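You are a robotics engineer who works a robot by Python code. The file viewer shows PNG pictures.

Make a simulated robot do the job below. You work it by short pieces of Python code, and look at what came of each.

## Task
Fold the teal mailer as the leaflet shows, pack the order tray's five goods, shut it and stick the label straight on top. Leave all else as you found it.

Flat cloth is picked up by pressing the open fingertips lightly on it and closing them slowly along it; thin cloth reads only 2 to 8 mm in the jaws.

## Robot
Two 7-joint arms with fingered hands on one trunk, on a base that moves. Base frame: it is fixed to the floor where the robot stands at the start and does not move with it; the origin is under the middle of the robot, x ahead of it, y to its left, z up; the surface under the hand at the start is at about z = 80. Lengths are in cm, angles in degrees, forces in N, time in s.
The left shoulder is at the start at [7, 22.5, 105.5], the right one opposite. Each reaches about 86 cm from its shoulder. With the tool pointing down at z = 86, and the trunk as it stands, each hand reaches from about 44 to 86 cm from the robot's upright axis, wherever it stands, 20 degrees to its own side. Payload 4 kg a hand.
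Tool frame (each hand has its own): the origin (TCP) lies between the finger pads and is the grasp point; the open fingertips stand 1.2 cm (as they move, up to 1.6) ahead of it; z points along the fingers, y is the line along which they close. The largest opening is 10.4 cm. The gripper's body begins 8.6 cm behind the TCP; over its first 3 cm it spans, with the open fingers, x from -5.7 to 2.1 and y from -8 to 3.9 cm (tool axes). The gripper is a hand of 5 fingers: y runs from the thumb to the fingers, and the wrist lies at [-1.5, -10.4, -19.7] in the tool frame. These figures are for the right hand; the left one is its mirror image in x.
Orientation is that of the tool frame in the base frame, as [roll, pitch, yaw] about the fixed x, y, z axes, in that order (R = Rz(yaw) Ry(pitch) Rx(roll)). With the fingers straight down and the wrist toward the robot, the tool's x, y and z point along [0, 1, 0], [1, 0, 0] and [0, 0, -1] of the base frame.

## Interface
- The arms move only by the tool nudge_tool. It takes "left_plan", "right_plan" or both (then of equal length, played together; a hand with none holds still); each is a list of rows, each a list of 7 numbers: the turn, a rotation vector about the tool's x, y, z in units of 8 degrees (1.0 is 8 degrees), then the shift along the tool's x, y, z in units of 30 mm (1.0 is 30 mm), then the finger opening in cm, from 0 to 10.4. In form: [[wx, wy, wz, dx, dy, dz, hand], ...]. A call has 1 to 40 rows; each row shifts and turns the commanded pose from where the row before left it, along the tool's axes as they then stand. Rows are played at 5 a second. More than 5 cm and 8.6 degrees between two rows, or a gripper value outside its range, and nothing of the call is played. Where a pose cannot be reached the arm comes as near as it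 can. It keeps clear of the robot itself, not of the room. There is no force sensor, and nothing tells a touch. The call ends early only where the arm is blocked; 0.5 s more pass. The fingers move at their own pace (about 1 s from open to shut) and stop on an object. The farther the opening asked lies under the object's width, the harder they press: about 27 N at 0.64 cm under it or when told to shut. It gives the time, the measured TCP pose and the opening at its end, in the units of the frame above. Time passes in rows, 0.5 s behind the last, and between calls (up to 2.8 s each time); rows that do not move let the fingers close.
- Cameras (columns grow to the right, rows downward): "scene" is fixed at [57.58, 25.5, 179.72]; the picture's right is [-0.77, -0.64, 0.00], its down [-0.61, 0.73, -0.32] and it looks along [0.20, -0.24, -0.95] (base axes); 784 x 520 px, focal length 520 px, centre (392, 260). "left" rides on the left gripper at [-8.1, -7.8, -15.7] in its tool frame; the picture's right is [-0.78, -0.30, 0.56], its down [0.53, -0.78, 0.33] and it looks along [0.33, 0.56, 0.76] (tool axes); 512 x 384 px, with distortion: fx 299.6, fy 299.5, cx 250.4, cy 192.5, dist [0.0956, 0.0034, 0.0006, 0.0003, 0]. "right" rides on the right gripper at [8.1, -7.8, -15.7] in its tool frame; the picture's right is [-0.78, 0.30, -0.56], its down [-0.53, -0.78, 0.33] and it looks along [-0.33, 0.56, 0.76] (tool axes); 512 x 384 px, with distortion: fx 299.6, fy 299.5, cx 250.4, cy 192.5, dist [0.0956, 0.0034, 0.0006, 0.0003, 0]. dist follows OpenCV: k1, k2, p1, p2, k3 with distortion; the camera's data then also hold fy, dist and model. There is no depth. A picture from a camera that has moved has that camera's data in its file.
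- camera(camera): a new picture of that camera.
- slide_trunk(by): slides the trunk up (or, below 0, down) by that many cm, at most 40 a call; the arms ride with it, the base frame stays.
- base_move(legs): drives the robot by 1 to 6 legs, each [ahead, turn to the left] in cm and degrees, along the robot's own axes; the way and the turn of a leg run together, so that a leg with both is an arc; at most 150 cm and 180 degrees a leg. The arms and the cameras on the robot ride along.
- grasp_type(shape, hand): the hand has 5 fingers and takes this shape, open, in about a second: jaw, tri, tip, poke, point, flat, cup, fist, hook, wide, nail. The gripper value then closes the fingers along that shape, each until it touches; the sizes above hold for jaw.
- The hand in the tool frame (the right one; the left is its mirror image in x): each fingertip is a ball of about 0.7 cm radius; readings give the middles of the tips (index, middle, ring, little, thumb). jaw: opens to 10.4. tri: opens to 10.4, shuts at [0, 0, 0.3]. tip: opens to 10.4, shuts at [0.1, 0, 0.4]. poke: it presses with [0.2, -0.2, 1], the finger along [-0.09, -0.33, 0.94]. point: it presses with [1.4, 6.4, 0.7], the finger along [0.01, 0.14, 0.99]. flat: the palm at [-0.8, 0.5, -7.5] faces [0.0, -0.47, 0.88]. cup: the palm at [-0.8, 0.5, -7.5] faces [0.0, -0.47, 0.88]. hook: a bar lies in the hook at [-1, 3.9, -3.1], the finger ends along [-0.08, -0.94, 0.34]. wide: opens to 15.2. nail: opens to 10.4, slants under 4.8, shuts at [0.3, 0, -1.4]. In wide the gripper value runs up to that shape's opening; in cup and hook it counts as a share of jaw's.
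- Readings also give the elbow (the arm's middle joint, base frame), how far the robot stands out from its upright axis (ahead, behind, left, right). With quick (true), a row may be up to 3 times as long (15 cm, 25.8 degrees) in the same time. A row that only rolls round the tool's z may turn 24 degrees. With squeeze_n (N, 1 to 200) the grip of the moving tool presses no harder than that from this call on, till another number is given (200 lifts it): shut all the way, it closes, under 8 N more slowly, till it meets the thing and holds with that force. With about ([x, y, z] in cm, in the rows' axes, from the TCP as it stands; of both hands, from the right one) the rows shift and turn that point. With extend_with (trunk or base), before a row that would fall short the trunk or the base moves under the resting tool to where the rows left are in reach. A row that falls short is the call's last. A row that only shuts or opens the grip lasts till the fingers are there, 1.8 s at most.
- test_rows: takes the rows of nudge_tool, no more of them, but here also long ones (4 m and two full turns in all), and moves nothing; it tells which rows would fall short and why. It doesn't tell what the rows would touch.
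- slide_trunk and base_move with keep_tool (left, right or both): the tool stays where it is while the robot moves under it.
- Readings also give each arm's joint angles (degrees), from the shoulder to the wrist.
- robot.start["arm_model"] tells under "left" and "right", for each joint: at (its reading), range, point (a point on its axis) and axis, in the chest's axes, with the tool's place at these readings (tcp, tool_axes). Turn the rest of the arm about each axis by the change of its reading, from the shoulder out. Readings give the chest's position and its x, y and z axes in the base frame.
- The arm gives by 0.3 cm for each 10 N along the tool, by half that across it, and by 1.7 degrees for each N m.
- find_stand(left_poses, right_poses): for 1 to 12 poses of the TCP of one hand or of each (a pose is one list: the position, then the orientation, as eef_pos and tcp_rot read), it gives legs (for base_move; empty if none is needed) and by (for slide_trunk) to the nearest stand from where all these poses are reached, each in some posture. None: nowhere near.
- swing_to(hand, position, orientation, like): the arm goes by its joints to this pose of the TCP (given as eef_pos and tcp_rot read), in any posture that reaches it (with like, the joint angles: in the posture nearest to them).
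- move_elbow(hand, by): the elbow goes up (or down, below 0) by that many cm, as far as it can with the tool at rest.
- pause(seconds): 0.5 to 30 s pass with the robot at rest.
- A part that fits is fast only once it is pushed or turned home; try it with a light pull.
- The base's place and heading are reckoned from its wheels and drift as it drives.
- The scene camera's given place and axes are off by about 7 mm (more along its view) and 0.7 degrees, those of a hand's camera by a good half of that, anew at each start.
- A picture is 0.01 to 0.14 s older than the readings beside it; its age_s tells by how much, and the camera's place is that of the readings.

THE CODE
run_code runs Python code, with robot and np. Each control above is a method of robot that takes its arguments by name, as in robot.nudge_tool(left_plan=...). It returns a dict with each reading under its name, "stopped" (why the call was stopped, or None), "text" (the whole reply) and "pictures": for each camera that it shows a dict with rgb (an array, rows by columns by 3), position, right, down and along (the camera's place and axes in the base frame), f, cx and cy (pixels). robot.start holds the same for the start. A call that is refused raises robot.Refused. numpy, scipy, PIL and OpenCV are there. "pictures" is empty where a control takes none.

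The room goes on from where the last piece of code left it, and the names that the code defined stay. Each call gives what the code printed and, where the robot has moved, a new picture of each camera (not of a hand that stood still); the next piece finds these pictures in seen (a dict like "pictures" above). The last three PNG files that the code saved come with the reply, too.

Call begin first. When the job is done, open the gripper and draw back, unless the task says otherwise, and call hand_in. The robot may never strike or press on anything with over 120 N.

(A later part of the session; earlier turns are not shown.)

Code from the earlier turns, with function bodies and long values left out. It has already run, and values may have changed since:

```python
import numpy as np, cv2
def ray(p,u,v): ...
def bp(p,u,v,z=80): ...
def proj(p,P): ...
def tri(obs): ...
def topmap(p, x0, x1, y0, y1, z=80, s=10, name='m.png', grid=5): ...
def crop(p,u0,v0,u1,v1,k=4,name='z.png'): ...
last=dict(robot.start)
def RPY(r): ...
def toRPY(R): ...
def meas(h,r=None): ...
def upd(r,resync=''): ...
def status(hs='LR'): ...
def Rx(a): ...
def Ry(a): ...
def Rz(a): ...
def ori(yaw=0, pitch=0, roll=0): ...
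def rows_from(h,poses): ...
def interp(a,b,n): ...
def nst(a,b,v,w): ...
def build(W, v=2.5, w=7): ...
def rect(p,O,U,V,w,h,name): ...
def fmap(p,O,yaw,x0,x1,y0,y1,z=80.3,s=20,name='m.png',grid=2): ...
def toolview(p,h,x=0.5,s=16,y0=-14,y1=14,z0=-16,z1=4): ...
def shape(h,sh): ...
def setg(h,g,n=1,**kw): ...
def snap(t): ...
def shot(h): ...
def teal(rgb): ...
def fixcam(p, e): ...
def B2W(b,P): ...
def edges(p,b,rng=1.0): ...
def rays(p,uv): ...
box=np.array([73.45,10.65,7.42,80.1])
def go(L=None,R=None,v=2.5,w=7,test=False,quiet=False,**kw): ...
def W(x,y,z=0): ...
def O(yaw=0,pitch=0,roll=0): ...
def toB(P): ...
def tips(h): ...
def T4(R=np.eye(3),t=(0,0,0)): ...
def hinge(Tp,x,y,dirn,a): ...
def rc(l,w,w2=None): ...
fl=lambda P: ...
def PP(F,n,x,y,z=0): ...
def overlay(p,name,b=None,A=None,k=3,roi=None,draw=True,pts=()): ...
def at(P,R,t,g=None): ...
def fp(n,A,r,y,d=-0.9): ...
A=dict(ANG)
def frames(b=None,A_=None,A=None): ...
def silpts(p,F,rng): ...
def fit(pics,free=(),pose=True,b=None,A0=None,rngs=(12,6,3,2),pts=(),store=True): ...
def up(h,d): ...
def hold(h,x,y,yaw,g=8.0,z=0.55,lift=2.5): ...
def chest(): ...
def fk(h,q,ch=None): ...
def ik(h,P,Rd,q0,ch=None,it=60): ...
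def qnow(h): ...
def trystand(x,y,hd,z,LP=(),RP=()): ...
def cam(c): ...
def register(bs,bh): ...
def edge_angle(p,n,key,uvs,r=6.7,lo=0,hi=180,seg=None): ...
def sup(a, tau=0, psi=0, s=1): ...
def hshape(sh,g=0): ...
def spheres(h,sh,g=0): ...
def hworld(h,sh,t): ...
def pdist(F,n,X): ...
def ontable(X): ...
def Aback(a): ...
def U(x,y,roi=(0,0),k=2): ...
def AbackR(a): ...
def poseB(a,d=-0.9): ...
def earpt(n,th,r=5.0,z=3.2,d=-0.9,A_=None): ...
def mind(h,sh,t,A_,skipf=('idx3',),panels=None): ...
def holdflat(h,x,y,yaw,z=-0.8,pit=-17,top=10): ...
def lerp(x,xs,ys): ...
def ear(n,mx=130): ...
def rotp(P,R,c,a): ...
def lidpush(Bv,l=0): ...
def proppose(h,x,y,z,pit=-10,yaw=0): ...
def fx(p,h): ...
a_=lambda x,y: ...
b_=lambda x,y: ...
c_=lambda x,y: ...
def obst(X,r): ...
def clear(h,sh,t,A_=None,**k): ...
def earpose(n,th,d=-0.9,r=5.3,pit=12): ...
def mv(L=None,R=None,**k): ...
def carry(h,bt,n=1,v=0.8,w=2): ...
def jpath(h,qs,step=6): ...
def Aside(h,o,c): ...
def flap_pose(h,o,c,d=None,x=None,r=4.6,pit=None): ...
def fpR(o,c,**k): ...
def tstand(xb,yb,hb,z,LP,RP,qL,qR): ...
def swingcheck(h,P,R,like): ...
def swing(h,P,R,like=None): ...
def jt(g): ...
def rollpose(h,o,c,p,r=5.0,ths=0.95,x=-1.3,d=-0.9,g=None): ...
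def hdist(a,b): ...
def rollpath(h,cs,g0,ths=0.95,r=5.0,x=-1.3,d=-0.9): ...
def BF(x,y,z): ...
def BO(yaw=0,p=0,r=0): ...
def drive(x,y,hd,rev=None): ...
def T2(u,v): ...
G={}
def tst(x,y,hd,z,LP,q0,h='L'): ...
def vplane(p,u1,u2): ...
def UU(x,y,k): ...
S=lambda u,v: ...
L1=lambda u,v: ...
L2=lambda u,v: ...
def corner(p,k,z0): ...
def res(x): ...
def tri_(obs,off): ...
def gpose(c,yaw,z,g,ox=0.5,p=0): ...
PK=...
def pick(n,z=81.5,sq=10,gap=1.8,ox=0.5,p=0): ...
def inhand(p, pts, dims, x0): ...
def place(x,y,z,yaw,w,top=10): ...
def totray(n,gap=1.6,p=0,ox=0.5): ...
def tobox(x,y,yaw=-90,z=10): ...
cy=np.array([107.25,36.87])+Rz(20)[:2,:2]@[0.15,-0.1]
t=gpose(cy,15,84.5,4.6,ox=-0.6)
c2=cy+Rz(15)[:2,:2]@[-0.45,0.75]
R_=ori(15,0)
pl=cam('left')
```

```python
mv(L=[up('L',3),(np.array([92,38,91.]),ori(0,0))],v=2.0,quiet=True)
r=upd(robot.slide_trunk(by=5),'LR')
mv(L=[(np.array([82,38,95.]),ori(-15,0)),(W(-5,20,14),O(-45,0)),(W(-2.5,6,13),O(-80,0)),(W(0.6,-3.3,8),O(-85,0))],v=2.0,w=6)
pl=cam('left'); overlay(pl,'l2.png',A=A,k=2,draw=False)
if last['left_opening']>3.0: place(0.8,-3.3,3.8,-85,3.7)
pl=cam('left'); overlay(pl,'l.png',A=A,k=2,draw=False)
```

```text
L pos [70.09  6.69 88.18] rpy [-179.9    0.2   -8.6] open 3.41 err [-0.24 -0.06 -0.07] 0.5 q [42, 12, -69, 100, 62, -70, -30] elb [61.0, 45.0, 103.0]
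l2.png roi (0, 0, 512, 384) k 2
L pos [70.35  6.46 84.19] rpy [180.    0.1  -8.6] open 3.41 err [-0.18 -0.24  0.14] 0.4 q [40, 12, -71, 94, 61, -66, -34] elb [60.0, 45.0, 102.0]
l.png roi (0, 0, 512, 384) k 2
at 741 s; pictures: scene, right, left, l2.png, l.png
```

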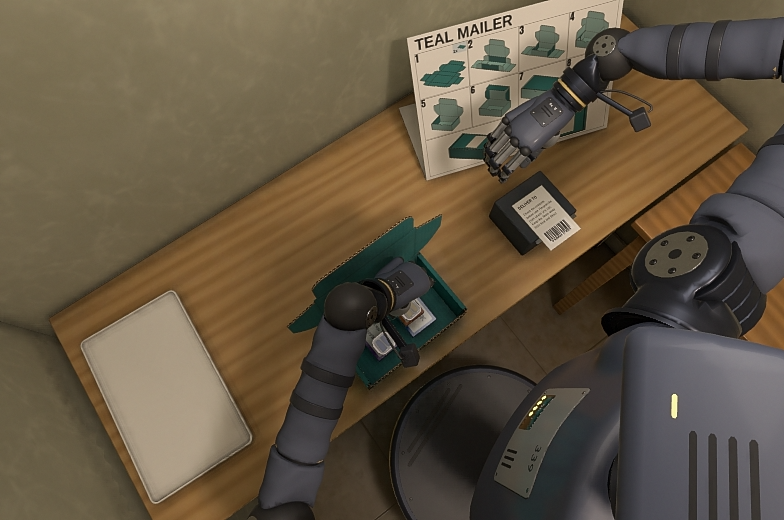

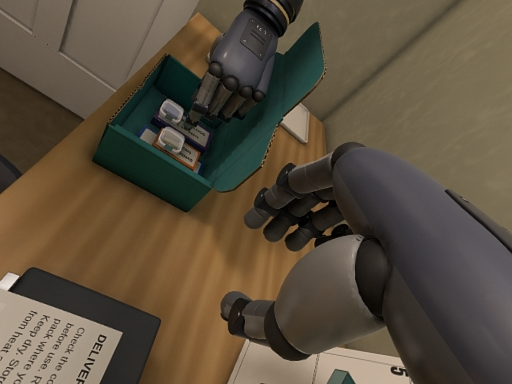

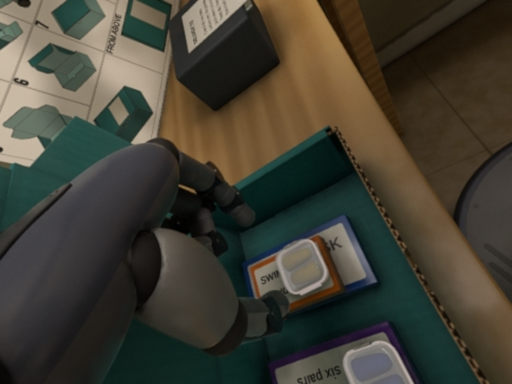

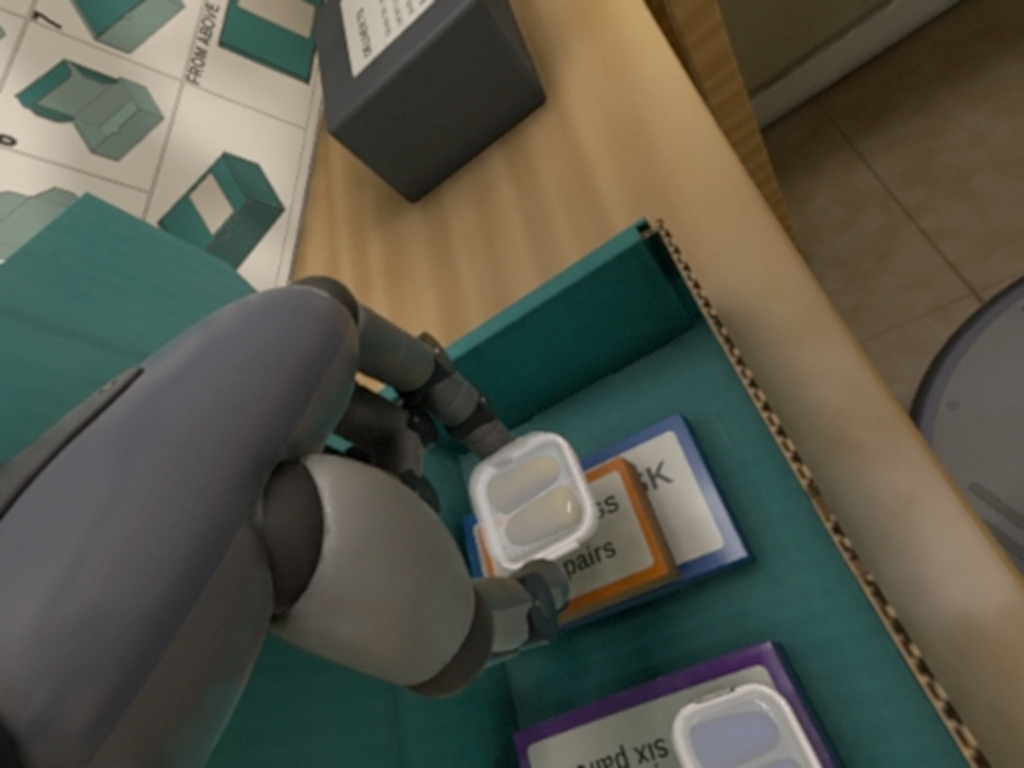

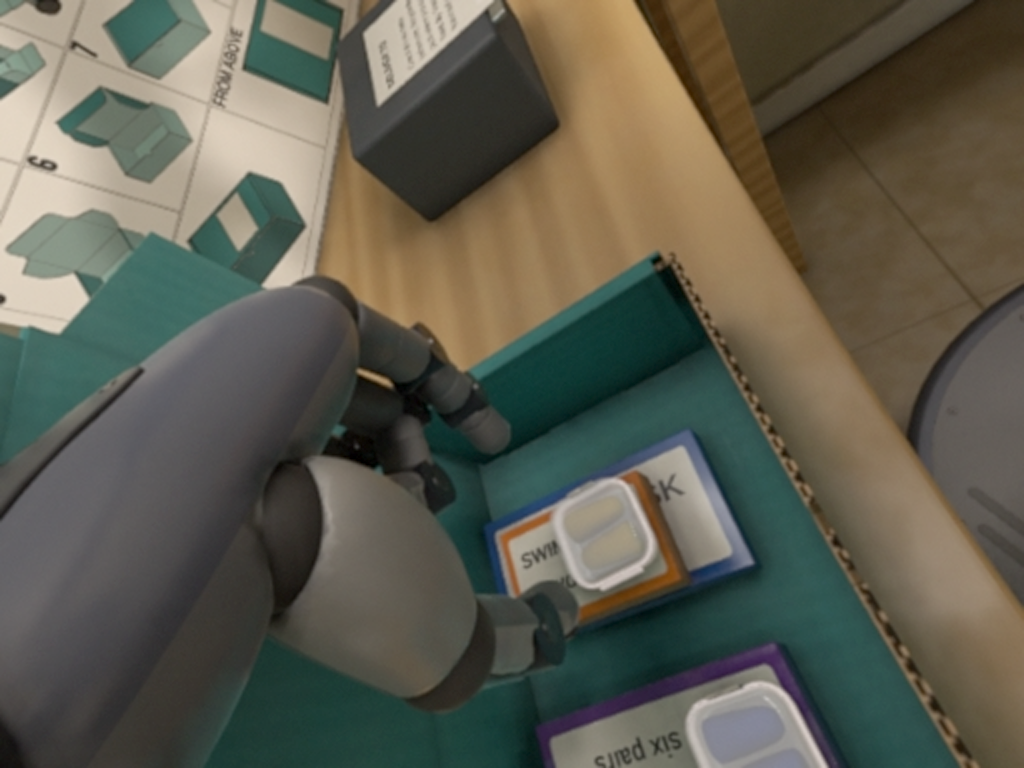

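```python
mv(L=[(W(-2,2,14),O(-70,0)),(W(-5,14,18),O(-60,0))],v=2.5,quiet=True)
ps=cam('scene'); pl=cam('left'); pr=cam('right')
fit([ps],store=False); fit([pl,pr],store=False)
fmap(pl,np.r_[box[:2],0],box[2],-9,9,-13,13,z=81.6,s=40,name='m.png',grid=1)
def tuckpose(h,p,phi,y,r=3.2,g=0,th=0):
    return at(fp('tuck',{**A,'tuck':phi,'lid':th},r,y,-0.1),O(0,p),[0,0,0.35],g)
TS_=[(15,0),(45,10),(60,25),(72,45),(80,70),(85,95),(88,118)]
hR=(W(-0.5,-3.75,1.2),O(90,0),7.0)
print('holder',mind('R','jaw',hR,A,skipf=(),panels=['F','B','lid','iR','rR','wR']))
for p,phi in TS_:
    t=tuckpose('L',p,phi,5.5); print(p,phi,mind('L','jaw',t,{**A,'tuck':phi},skipf=('idx3','mid3','ring3','lit3','th2')),hdist(('L','jaw',t),('R','jaw',hR)))
LP=[tuckpose('L',p,phi,5.5) for p,phi in TS_[::2]]
for st in ((33.9,15.6,3.7,126.5),(24,15,3.7,126.5),(24,15,3.7,132),(22,16,-6,130)): tst(*st,LP,[30,45,-45,130,50,-80,20])
```

```text
box [ 70.44  10.18 -13.09  80.25] {} rms 0.51 {'floor': 18, 'F': 22, 'tuck': 16, 'eFR': 5, 'wL': 10, 'wR': 8, 'oL': 3, 'oR': 16, 'rR': 11}
box [ 70.68  10.34 -12.71  80.25] {} rms 0.41 {'floor': 39, 'F': 40, 'eFR': 3, 'wR': 20, 'oL': 27, 'oR': 33, 'rR': 11, 'tuck': 3, 'eBR': 1, 'wL': 4, 'rL': 11}
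holder (np.float64(1.3), 'iR:th1')
15 0 (np.float64(-0.5), 'tuck:idx2') (np.float64(13.4), 'th2-palm')
45 10 (np.float64(-0.9), 'tuck:ring2') (np.float64(11.0), 'cam-cam')
60 25 (np.float64(-0.8), 'tuck:ring2') (np.float64(7.9), 'cam-cam')
72 45 (np.float64(-0.9), 'tuck:idx2') (np.float64(6.4), 'cam-cam')
80 70 (np.float64(-0.3), 'tuck:idx2') (np.float64(6.4), 'cam-cam')
85 95 (np.float64(0.1), 'tuck:th1') (np.float64(7.1), 'cam-cam')
88 118 (np.float64(-0.7), 'tuck:th1') (np.float64(6.7), 'thenar-idx1')
stand 33.9 15.6 3.7 126.5 edge dist 27
  err 0.0 [  41   10  -61  127    3 -102   52] elb [ 61.  44. 103.] wall 59
  err 0.0 [ -6  11 -52 126 -69 -39  61] elb [37. 43. 94.] wall 52
  err 0.0 [-34 -21 -20 111 -40  35  13] elb [ 25.  25. 100.] wall 31
  err 0.0 [-23  -7 -28  99  -5  45 -14] elb [29. 33. 96.] wall 40
stand 24 15 3.7 126.5 edge dist 36
  err 0.0 [ 47  10 -55 110  10 -88  46] elb [ 54.  44. 105.] wall 57
  err 0.0 [  4   5 -42 114 -55 -31  55] elb [33. 40. 94.] wall 48
  err 0.0 [-13 -16 -19 100 -24  25   5] elb [25. 28. 95.] wall 34
  err 0.0 [-11 -18 -14  88 -24  43   4] elb [26. 27. 96.] wall 33
stand 24 15 3.7 132 edge dist 36
  err 0.0 [ 40  11 -56 107   4 -81  45] elb [ 51.  44. 108.] wall 56
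  err 0.0 [ -6  -5 -31 106 -71 -13  61] elb [28. 34. 99.] wall 41
  err 0.0 [-13 -21 -11  90 -33  37  10] elb [ 25.  25. 102.] wall 31
  err 0.0 [ -8 -20  -8  75 -27  54   5] elb [ 28.  26. 101.] wall 33
stand 22 16 -6 130 edge dist 38
  err 0.0 [ 40  19 -50 112   6 -86  48] elb [ 54.  45. 107.] wall 58
  err 0.0 [ -2   5 -31 112 -67 -27  65] elb [32. 40. 97.] wall 47
  err 0.0 [-13 -15 -11  96 -13  30  -4] elb [25. 30. 99.] wall 36
  err 0.0 [ -9 -20  -2  83 -23  50   3] elb [27. 27. 99.] wall 33
at 743 s; pictures: scene, left, m.png
```

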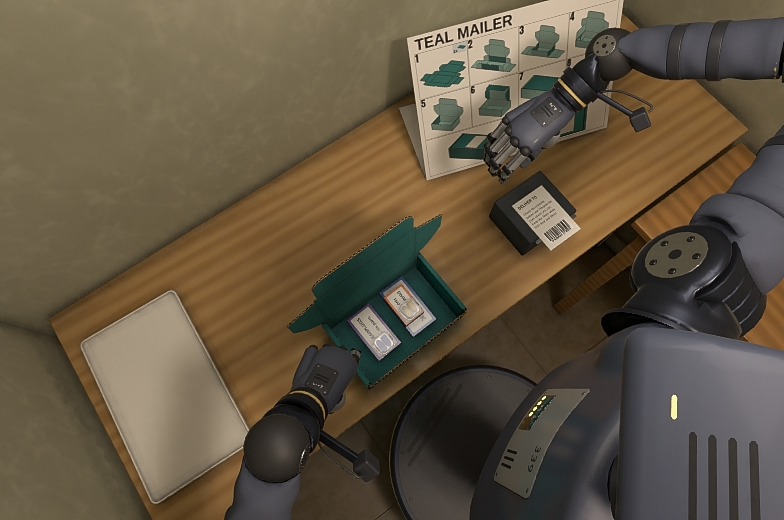

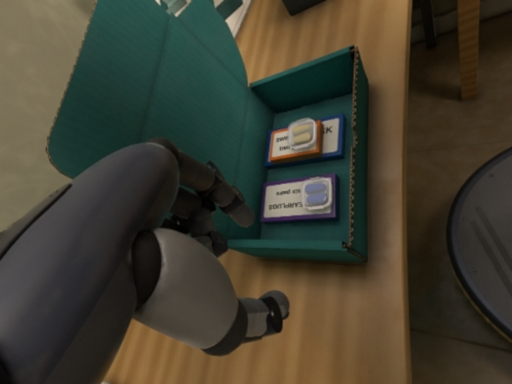

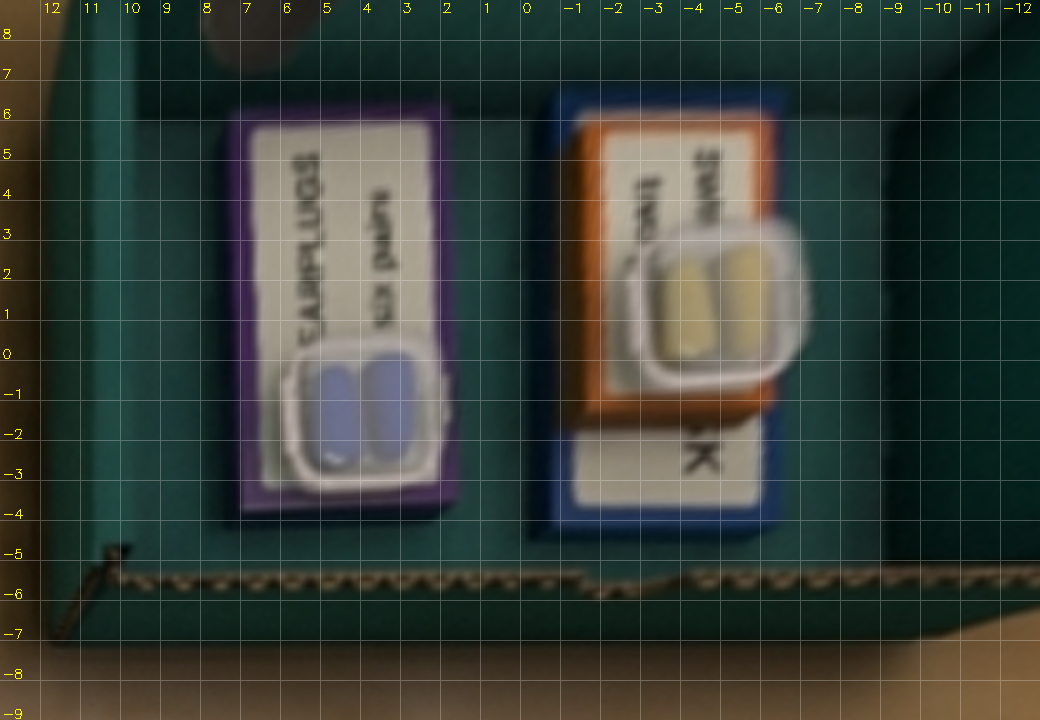

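```python
box[:]=[70.55,10.25,-13.0,80.25]
LP=[tuckpose('L',lerp(s,range(7),[a for a,b in TS_]),lerp(s,range(7),[b for a,b in TS_]),5.5) for s in (0,.5,1,2,3,4,5,6)]
def tpath(x,y,hd,z,LP,q,h='L'):
    ch=(np.array([x,y,z]),Rz(hd)); print(h,'stand',x,y,hd,z); q=np.array(q,float)
    for t in LP:
        q,e,pts=ik(h,t[0],t[1],q,ch); print('  err %.1f'%e,np.round(q).astype(int),'elb(base)',np.round((pts[3]-[x,y,0])@Rz(hd)),'wr',np.round((pts[5]-[x,y,0])@Rz(hd)))
for st in ((22,5,0,126.5),(24,2,0,126.5),(26,8,-5,126.5)):
    tpath(*st,LP,[45,45,-45,115,30,-80,40]); tpath(*st,[hR],[40,35,-52,78,88,-76,-77],'R')
```

```text
L stand 22 5 0 126.5
  err 0.0 [ 46  32 -49 117  22 -80  46] elb(base) [ 29.  39. 108.] wr [ 42.  14. 120.]
  err 0.0 [ 37  36 -50 123   3 -68  53] elb(base) [ 25.  41. 105.] wr [ 38.  15. 116.]
  err 0.0 [ 26  37 -50 124 -21 -54  62] elb(base) [ 20.  41. 103.] wr [ 36.  15. 110.]
  err 0.0 [ 12  34 -44 120 -53 -40  79] elb(base) [14. 40. 99.] wr [ 34.  16. 104.]
  err 0.0 [  3  28 -38 113 -91 -32 107] elb(base) [10. 37. 97.] wr [33. 16. 99.]
  err 0.0 [   3   28  -41  106 -113  -40  128] elb(base) [10. 37. 97.] wr [33. 16. 95.]
  err 0.0 [   5   28  -45  100 -121  -49  137] elb(base) [11. 37. 97.] wr [33. 16. 92.]
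  err 0.0 [   7   27  -47   94 -125  -54  141] elb(base) [12. 36. 97.] wr [34. 16. 89.]
R stand 22 5 0 126.5
  err 0.0 [ 36  21 -60  89  58 -58 -29] elb(base) [ 26. -33. 102.] wr [ 46.  -9. 101.]
L stand 24 2 0 126.5
  err 0.0 [ 43  38 -47 123  24 -79  46] elb(base) [ 26.  42. 108.] wr [ 40.  17. 120.]
  err 0.0 [ 33  42 -47 128   5 -66  53] elb(base) [ 22.  44. 106.] wr [ 36.  18. 116.]
  err 0.0 [ 20  43 -45 129 -20 -52  63] elb(base) [ 17.  44. 103.] wr [ 34.  18. 110.]
  err 0.0 [  5  37 -38 124 -53 -36  80] elb(base) [ 11.  42. 100.] wr [ 32.  19. 104.]
  err 0.0 [ -5  29 -30 117 -97 -27 113] elb(base) [ 6. 37. 97.] wr [31. 19. 99.]
  err 0.0 [  -4   31  -35  110 -118  -39  134] elb(base) [ 7. 38. 97.] wr [31. 19. 95.]
  err 0.0 [  -1   31  -40  103 -125  -48  141] elb(base) [ 8. 38. 97.] wr [31. 19. 92.]
  err 0.0 [   1   30  -42   98 -129  -53  145] elb(base) [ 9. 38. 97.] wr [32. 19. 89.]
R stand 24 2 0 126.5
  err 0.0 [ 35  18 -62  90  53 -58 -23] elb(base) [ 26. -31. 101.] wr [ 44.  -6. 101.]
L stand 26 8 -5 126.5
  err 0.0 [ 43  35 -50 128  18 -89  53] elb(base) [ 27.  40. 107.] wr [ 37.  14. 120.]
  err 0.0 [ 34  39 -53 133  -3 -77  59] elb(base) [ 23.  42. 105.] wr [ 33.  15. 116.]
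  err 0.0 [ 24  41 -56 133 -29 -66  69] elb(base) [ 19.  43. 103.] wr [ 30.  15. 110.]
  err 0.0 [ 14  41 -56 128 -59 -56  85] elb(base) [ 14.  43. 102.] wr [ 29.  15. 104.]
  err 0.0 [  8  39 -56 120 -85 -55 103] elb(base) [ 12.  42. 100.] wr [28. 15. 99.]
  err 0.0 [   7   38  -57  113 -101  -59  116] elb(base) [ 11.  41. 100.] wr [28. 16. 95.]
  err 0.0 [   8   36  -59  106 -109  -64  123] elb(base) [12. 41. 99.] wr [28. 15. 92.]
  err 0.0 [   9   34  -61  101 -113  -68  128] elb(base) [12. 40. 99.] wr [29. 15. 89.]
R stand 26 8 -5 126.5
  err 0.0 [ 34  23 -61  95  57 -60 -29] elb(base) [ 25. -34. 101.] wr [ 43.  -8. 101.]
at 743 s; pictures: none, as the robot has not moved
```

```python
r=upd(robot.slide_trunk(by=6),'LR')
shape('L','jaw'); setg('L',3.0,squeeze_n=200)
r=upd(robot.base_move(legs=[[-14,0],[0,-82],[10,0],[0,78]]),'LR'); print(last['robot x, y, heading']); status()
ps=cam('scene'); pl=cam('left'); pr=cam('right')
```

```text
[21.51, 5.08, -2.5]
L pos [ 57.25  10.4  104.31] rpy [179.9   0.   10.5] open 2.9 err [0. 0. 0.] 0.0 q [38, 44, -51, 133, 66, -74, -6] elb [46.0, 49.0, 114.0]
R pos [ 52.85 -34.46 107.  ] rpy [165.2   0.2 158. ] open 3.91 err [0. 0. 0.] 0.0 q [37, 108, -67, 113, 157, -50, -103] elb [21.0, -49.0, 140.0]
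at 756 s; pictures: scene, right, left
```

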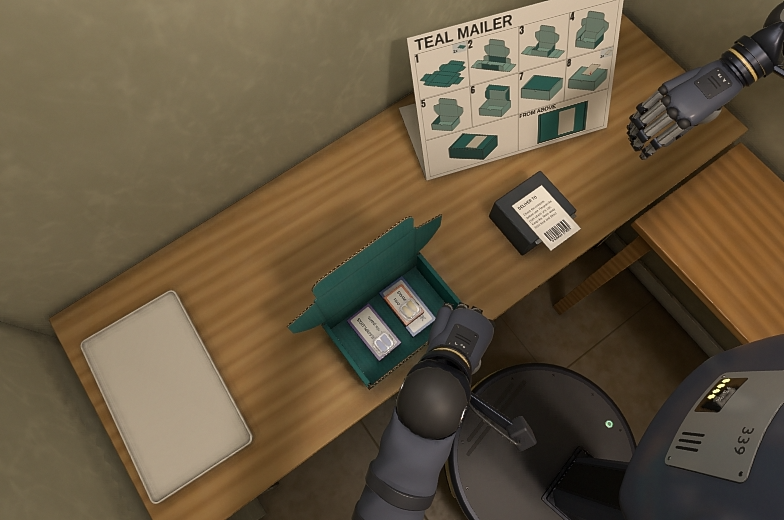

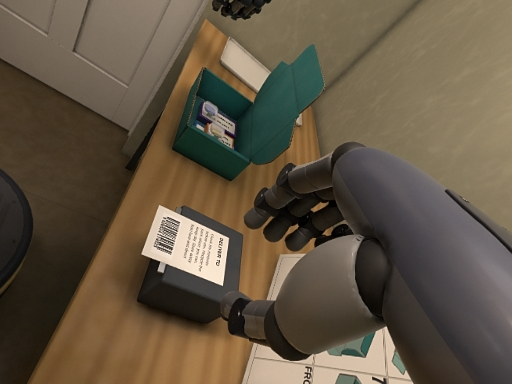

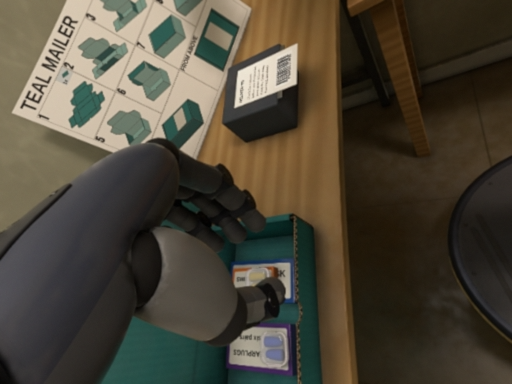

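```python
mv(L=[(W(-8,12,30),O(-25,10),3),(W(-3,9,35),O(0,15),3)],R=[(W(-7,-28,25),O(85,8),7),(W(-2,-7,20),O(90,0),7)],v=2.5,w=6)
r=upd(robot.slide_trunk(by=-4),'LR'); status()
ps=cam('scene'); pl=cam('left'); pr=cam('right')
bs,_=fit([ps],store=False); bh,_=fit([pl,pr],free=('B',),store=False); fit([pr],store=False); fit([pl],store=False)
overlay(pl,'l.png',b=bh,A=A,k=2);overlay(pr,'r.png',b=bh,A=A,k=2)
```

```text
L pos [ 69.79  19.35 115.48] rpy [165.2   0.   76.7] open 2.9 err [ 0.14 -0.34  0.23] 0.4 q [41, 47, -36, 139, 34, -91, 49] elb [47.0, 50.0, 116.0]
R pos [ 66.74   3.62 100.04] rpy [-179.9    0.2  166.7] open 7.08 err [-0.29 -0.26 -0.21] 0.4 q [50, 29, -63, 106, 67, -67, -15] elb [50.0, -33.0, 114.0]
L pos [ 69.82  19.37 111.48] rpy [165.1   0.   76.6] open 2.9 err [0. 0. 0.] 0.0 q [41, 47, -36, 139, 34, -91, 49] elb [47.0, 50.0, 112.0]
R pos [66.67  3.8  96.05] rpy [-179.9    0.3  166.7] open 7.08 err [0. 0. 0.] 0.0 q [50, 29, -64, 106, 67, -67, -15] elb [51.0, -33.0, 110.0]
box [ 70.42  10.17 -12.89  80.25] {} rms 0.52 {'floor': 13, 'F': 17, 'tuck': 9, 'eFR': 5, 'wL': 11, 'wR': 6, 'oR': 8, 'rR': 3}
box [ 71.14   9.8  -12.6   80.25] {'B': np.float64(90.3)} rms 0.34 {'tuck': 18, 'wL': 18, 'oL': 23, 'rL': 19, 'floor': 29, 'F': 22, 'eFL': 4, 'oR': 14}
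box [ 71.14   9.78 -12.65  80.25] {} rms 0.27 {'floor': 29, 'F': 22, 'eFL': 4, 'wL': 1, 'oL': 12, 'rL': 8, 'oR': 14}
box [ 70.81   9.94 -13.02  80.25] {} rms 0.29 {'tuck': 18, 'wL': 16, 'oL': 11, 'rL': 11}
l.png roi (0, 0, 512, 384) k 2
r.png roi (0, 0, 512, 384) k 2
at 761 s; pictures: scene, right, left, l.png, r.png
```

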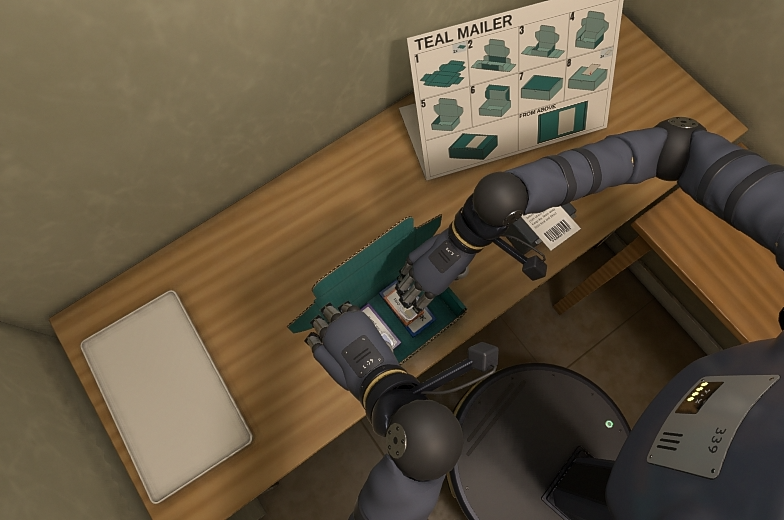

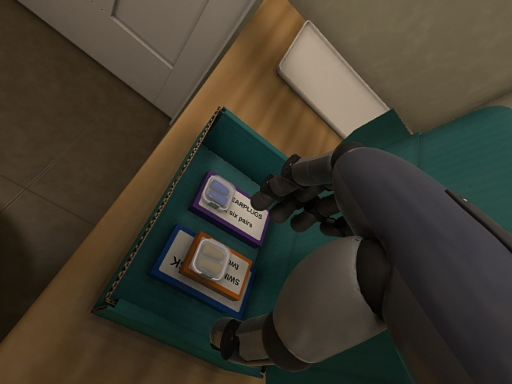

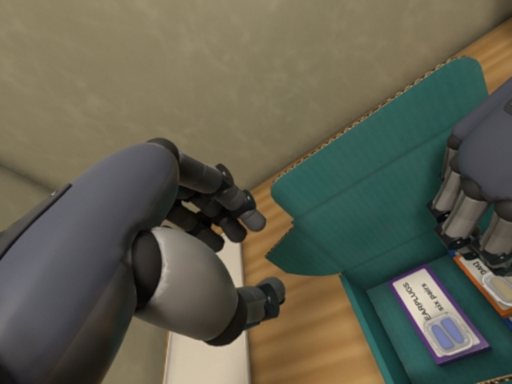

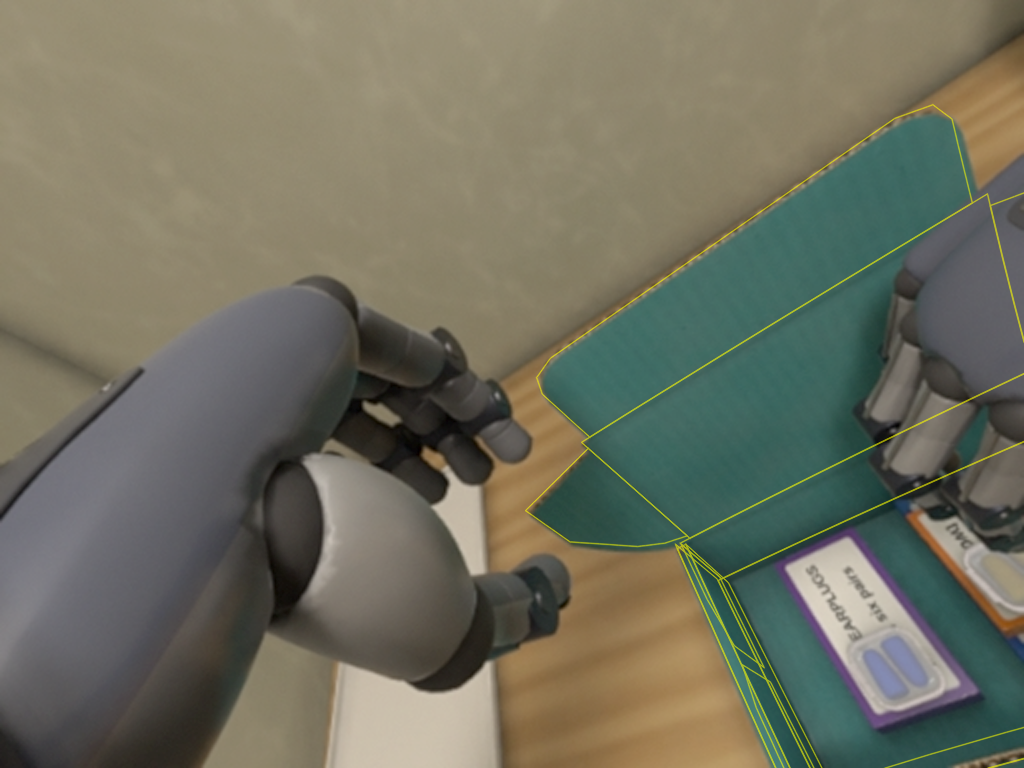

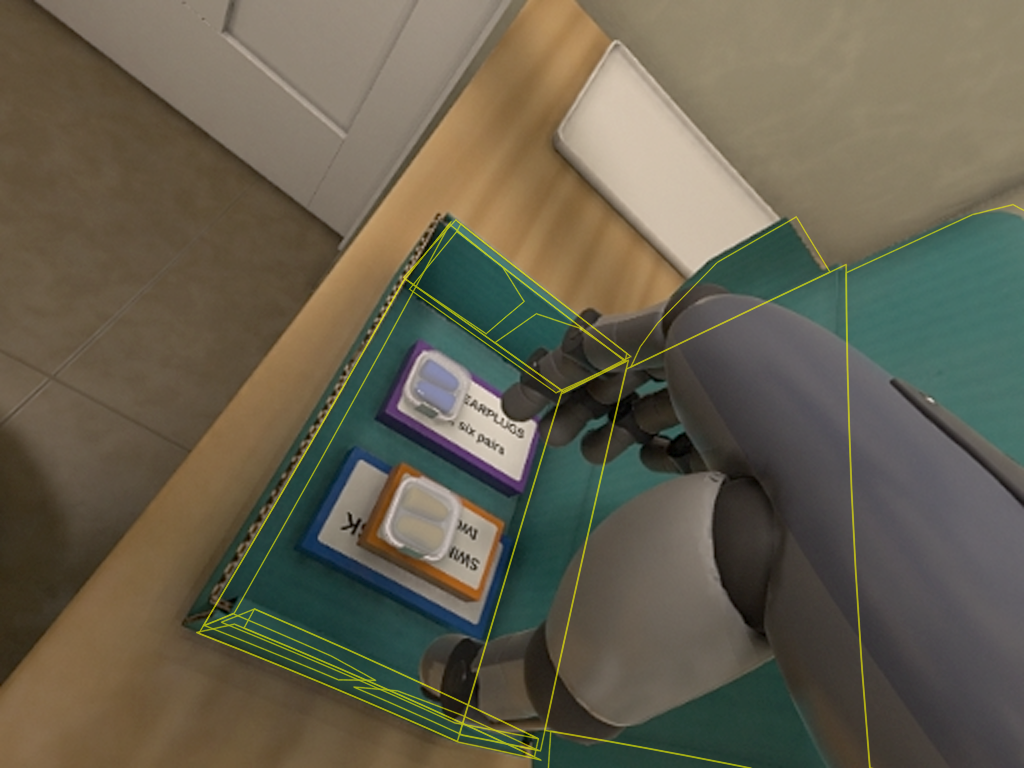

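```python
register(bs,np.array([70.85,9.9,-12.8,80.25])); A['F']=86
mv(R=[(W(-0.6,-3.9,9),O(90,0),7.2)],v=1.8)
pr=cam('right')
fmap(pr,np.r_[box[:2],0],box[2],-9,9,-13,13,z=81.55,s=40,name='m.png',grid=1); print(toB(tips('R')))
```

```text
scene shift [ 0.43 -0.27  0.09  0.  ]
R pos [69.49  6.33 89.43] rpy [-179.9    0.   167.4] open 7.25 err [0.09 0.1  0.18] 0.2 q [47, 22, -66, 92, 65, -60, -23] elb [51.0, -30.0, 108.0]
[[-1.15  0.52  8.81]
 [ 0.59  0.58  8.81]
 [ 2.18  0.54  9.16]
 [ 3.73  0.74 10.5 ]
 [-0.53 -8.13  8.93]]
at 763 s; pictures: scene, right, m.png
```

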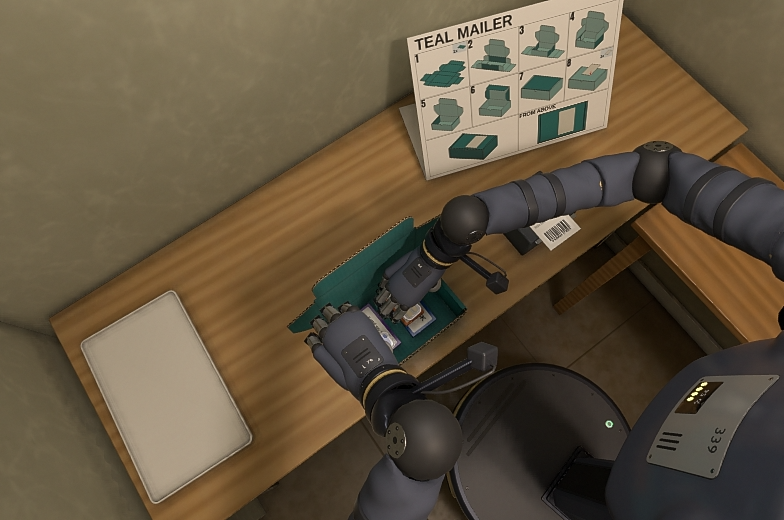

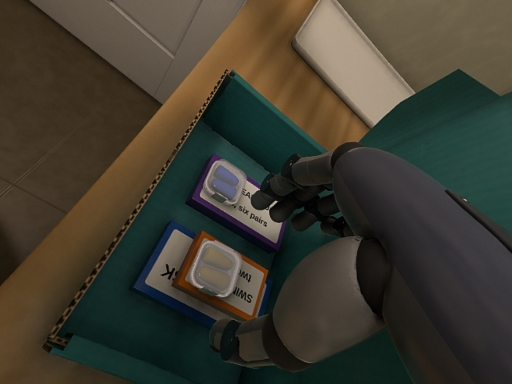

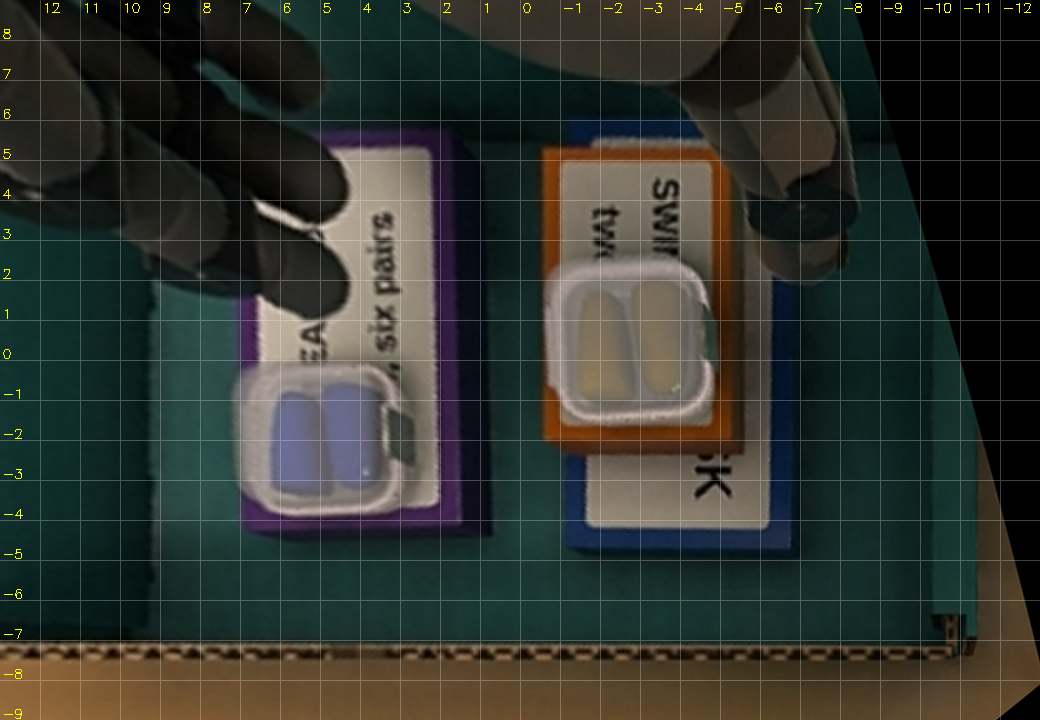

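```python
mv(R=[(W(-0.6,-4.2,4),O(90,0),6.8)],v=1.5,quiet=True)
mv(R=[(W(-0.6,-4.2,0.55),)],v=0.7)
A['B']=89.7
t=tuckpose('L',12,0,5.5,g=3.5)
mv(L=[(t[0]+[0,0,7]+Rz(box[2])@[-1,0,0],t[1],3.5),(t[0]+[0,0,4.5],t[1],3.5)],v=1.5)
ps=cam('scene'); pl=cam('left'); pr=cam('right')
overlay(pl,'l.png',A=A,k=2);overlay(pr,'r.png',A=A,k=2,draw=False); print(toB(tips('L')))
```

```text
R pos [69.34  6.1  81.43] rpy [179.8   0.3 167.3] open 6.79 err [0.01 0.16 0.63] 0.4 q [42, 20, -68, 81, 64, -52, -32] elb [49.0, -28.0, 105.0]
L pos [ 78.83  13.61 108.21] rpy [167.9  -0.1  77.4] open 3.38 err [-0.06 -0.1  -0.18] 0.2 q [48, 32, -45, 116, 26, -86, 44] elb [53.0, 42.0, 111.0]
l.png roi (0, 0, 512, 384) k 2
r.png roi (0, 0, 512, 384) k 2
[[ 9.44  4.77 28.13]
 [ 9.38  6.48 28.12]
 [ 9.4   8.16 28.44]
 [ 9.32  9.66 29.75]
 [ 4.55  5.38 27.13]]
at 769 s; pictures: scene, right, left, l.png, r.png
```

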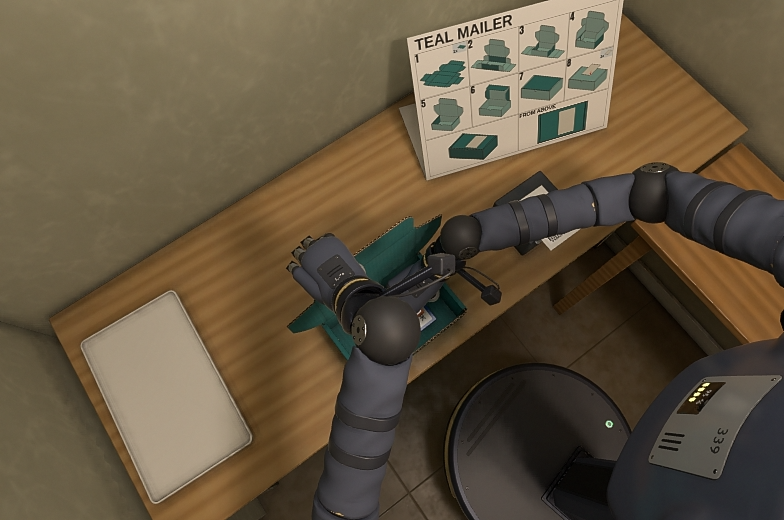

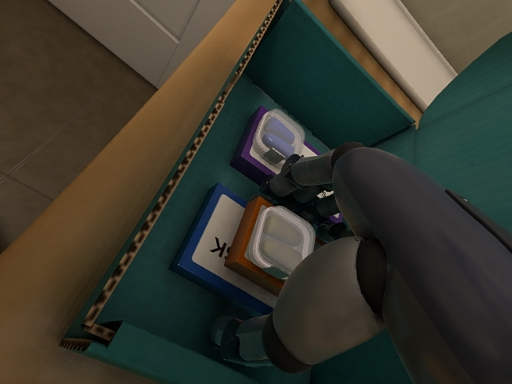

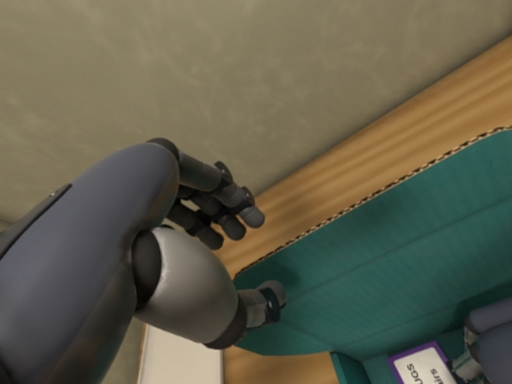

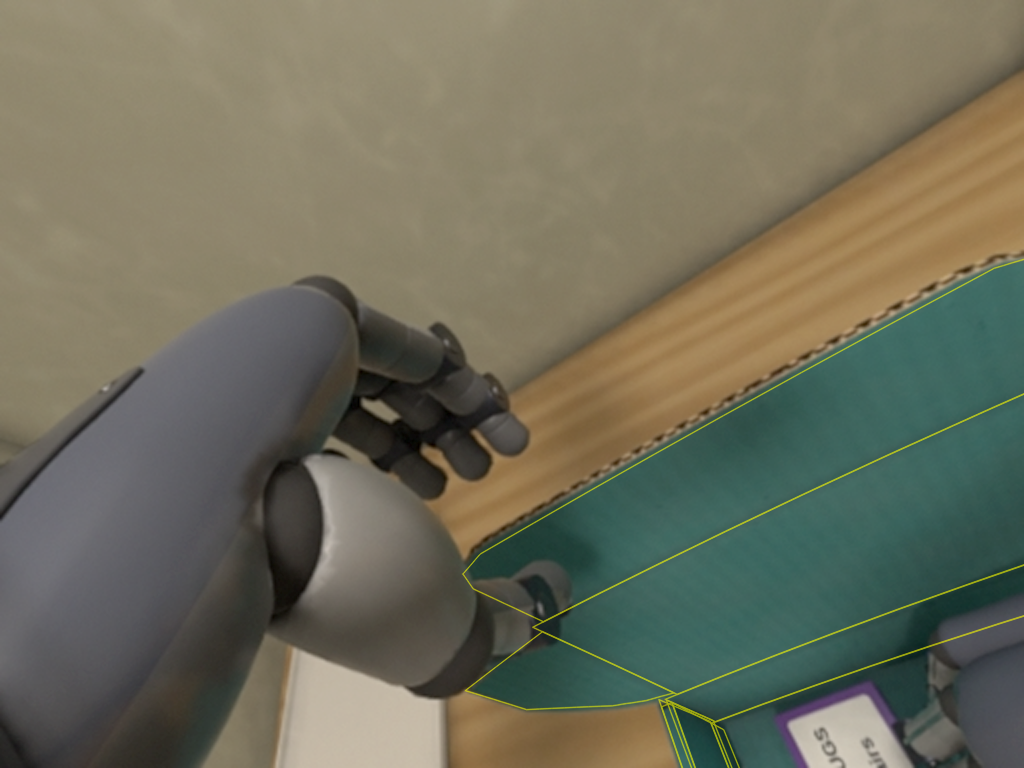

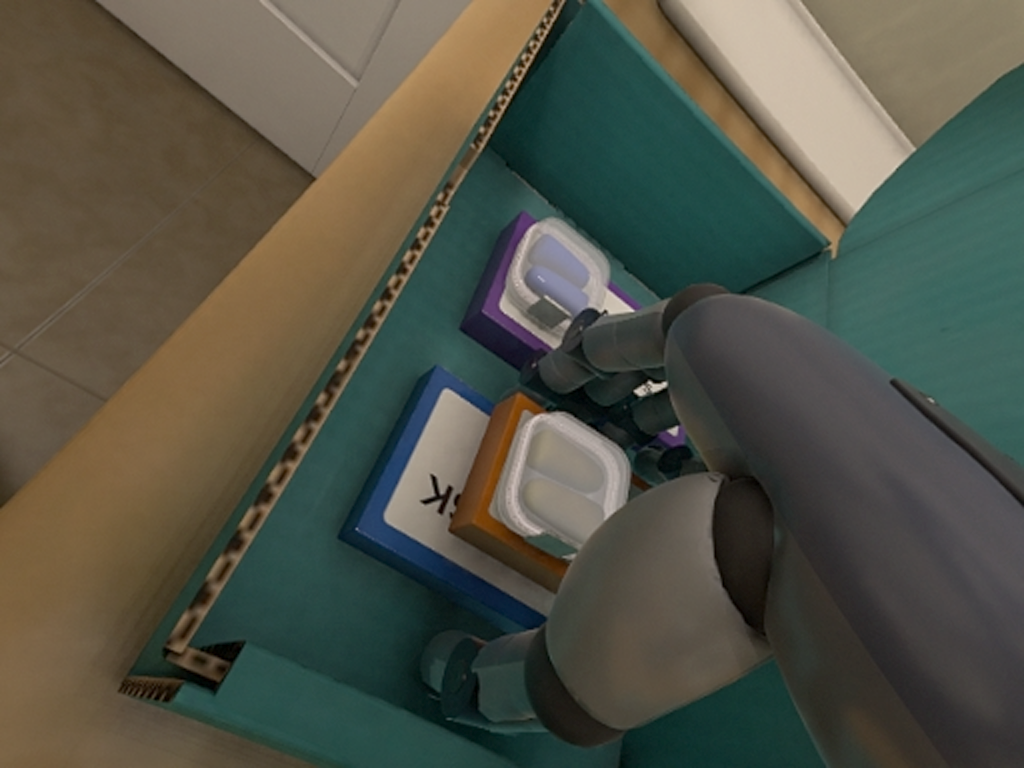

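```python
tR=(meas('R')[0],meas('R')[1],6.8)
for p,phi,th in ((78,75,0),(86,100,-6),(90,116,-12)):
    t=tuckpose('L',p,phi,5.5,th=th); print(p,phi,mind('L','jaw',t,{**A,'tuck':phi,'lid':th},skipf=('idx3','mid3','ring3','lit3','th2')),mind('L','jaw',t,{**A,'tuck':phi,'lid':th},panels=['F','rL','oL','lid']),hdist(('L','jaw',t),('R','jaw',tR)))
t=tuckpose('L',10,0,5.5,g=3.5)
mv(L=[t],v=1.0,quiet=True)
go(L=[(None,None,2.0),(None,None,0.8),(None,None,0.0)])
mv(L=[tuckpose('L',p,phi,5.5) for p,phi in ((20,3),(30,10),(40,19),(50,30))],v=1,w=4)
ps=cam('scene'); pl=cam('left'); pr=cam('right')
A2={**A,'tuck':30}
fit([ps,pl],free=('tuck','lid'),A0=A2,pose=False,store=False)
overlay(pl,'l.png',A=A2,k=2);overlay(ps,'s.png',A=A2,k=4)
```

```text
78 75 (np.float64(0.0), 'tuck:idx2') (np.float64(2.5), 'lid:mid3') (np.float64(6.9), 'cam-cam')
86 100 (np.float64(0.2), 'tuck:th1') (np.float64(2.4), 'lid:mid3') (np.float64(7.0), 'cam-cam')
90 116 (np.float64(-0.1), 'tuck:th1') (np.float64(1.5), 'F:flange') (np.float64(5.4), 'cam-palm')
L pos [ 78.8   13.87 103.84] rpy [169.7  -0.2  77. ] open 0.56 err [-0.11  0.16 -0.05] 0.4 q [44, 32, -47, 114, 24, -82, 44] elb [51.0, 43.0, 109.0]
L pos [ 76.96  14.19 103.49] rpy [130.2  -0.1  77.2] open 0.55 err [-0.17  0.08  0.09] 0.2 q [16, 37, -46, 122, -35, -48, 70] elb [39.0, 45.0, 103.0]
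box [ 70.85   9.9  -12.8   80.25] {'tuck': np.float64(22.6), 'lid': np.float64(4.0)} rms 0.39 {'floor': 10, 'F': 18, 'eFR': 5, 'wL': 14, 'wR': 9, 'oL': 4, 'oR': 9, 'rR': 4, 'tuck': 11}
l.png roi (0, 0, 512, 384) k 2
s.png roi (252, 178, 500, 422) k 4
at 776 s; pictures: scene, right, left, l.png, s.png
```

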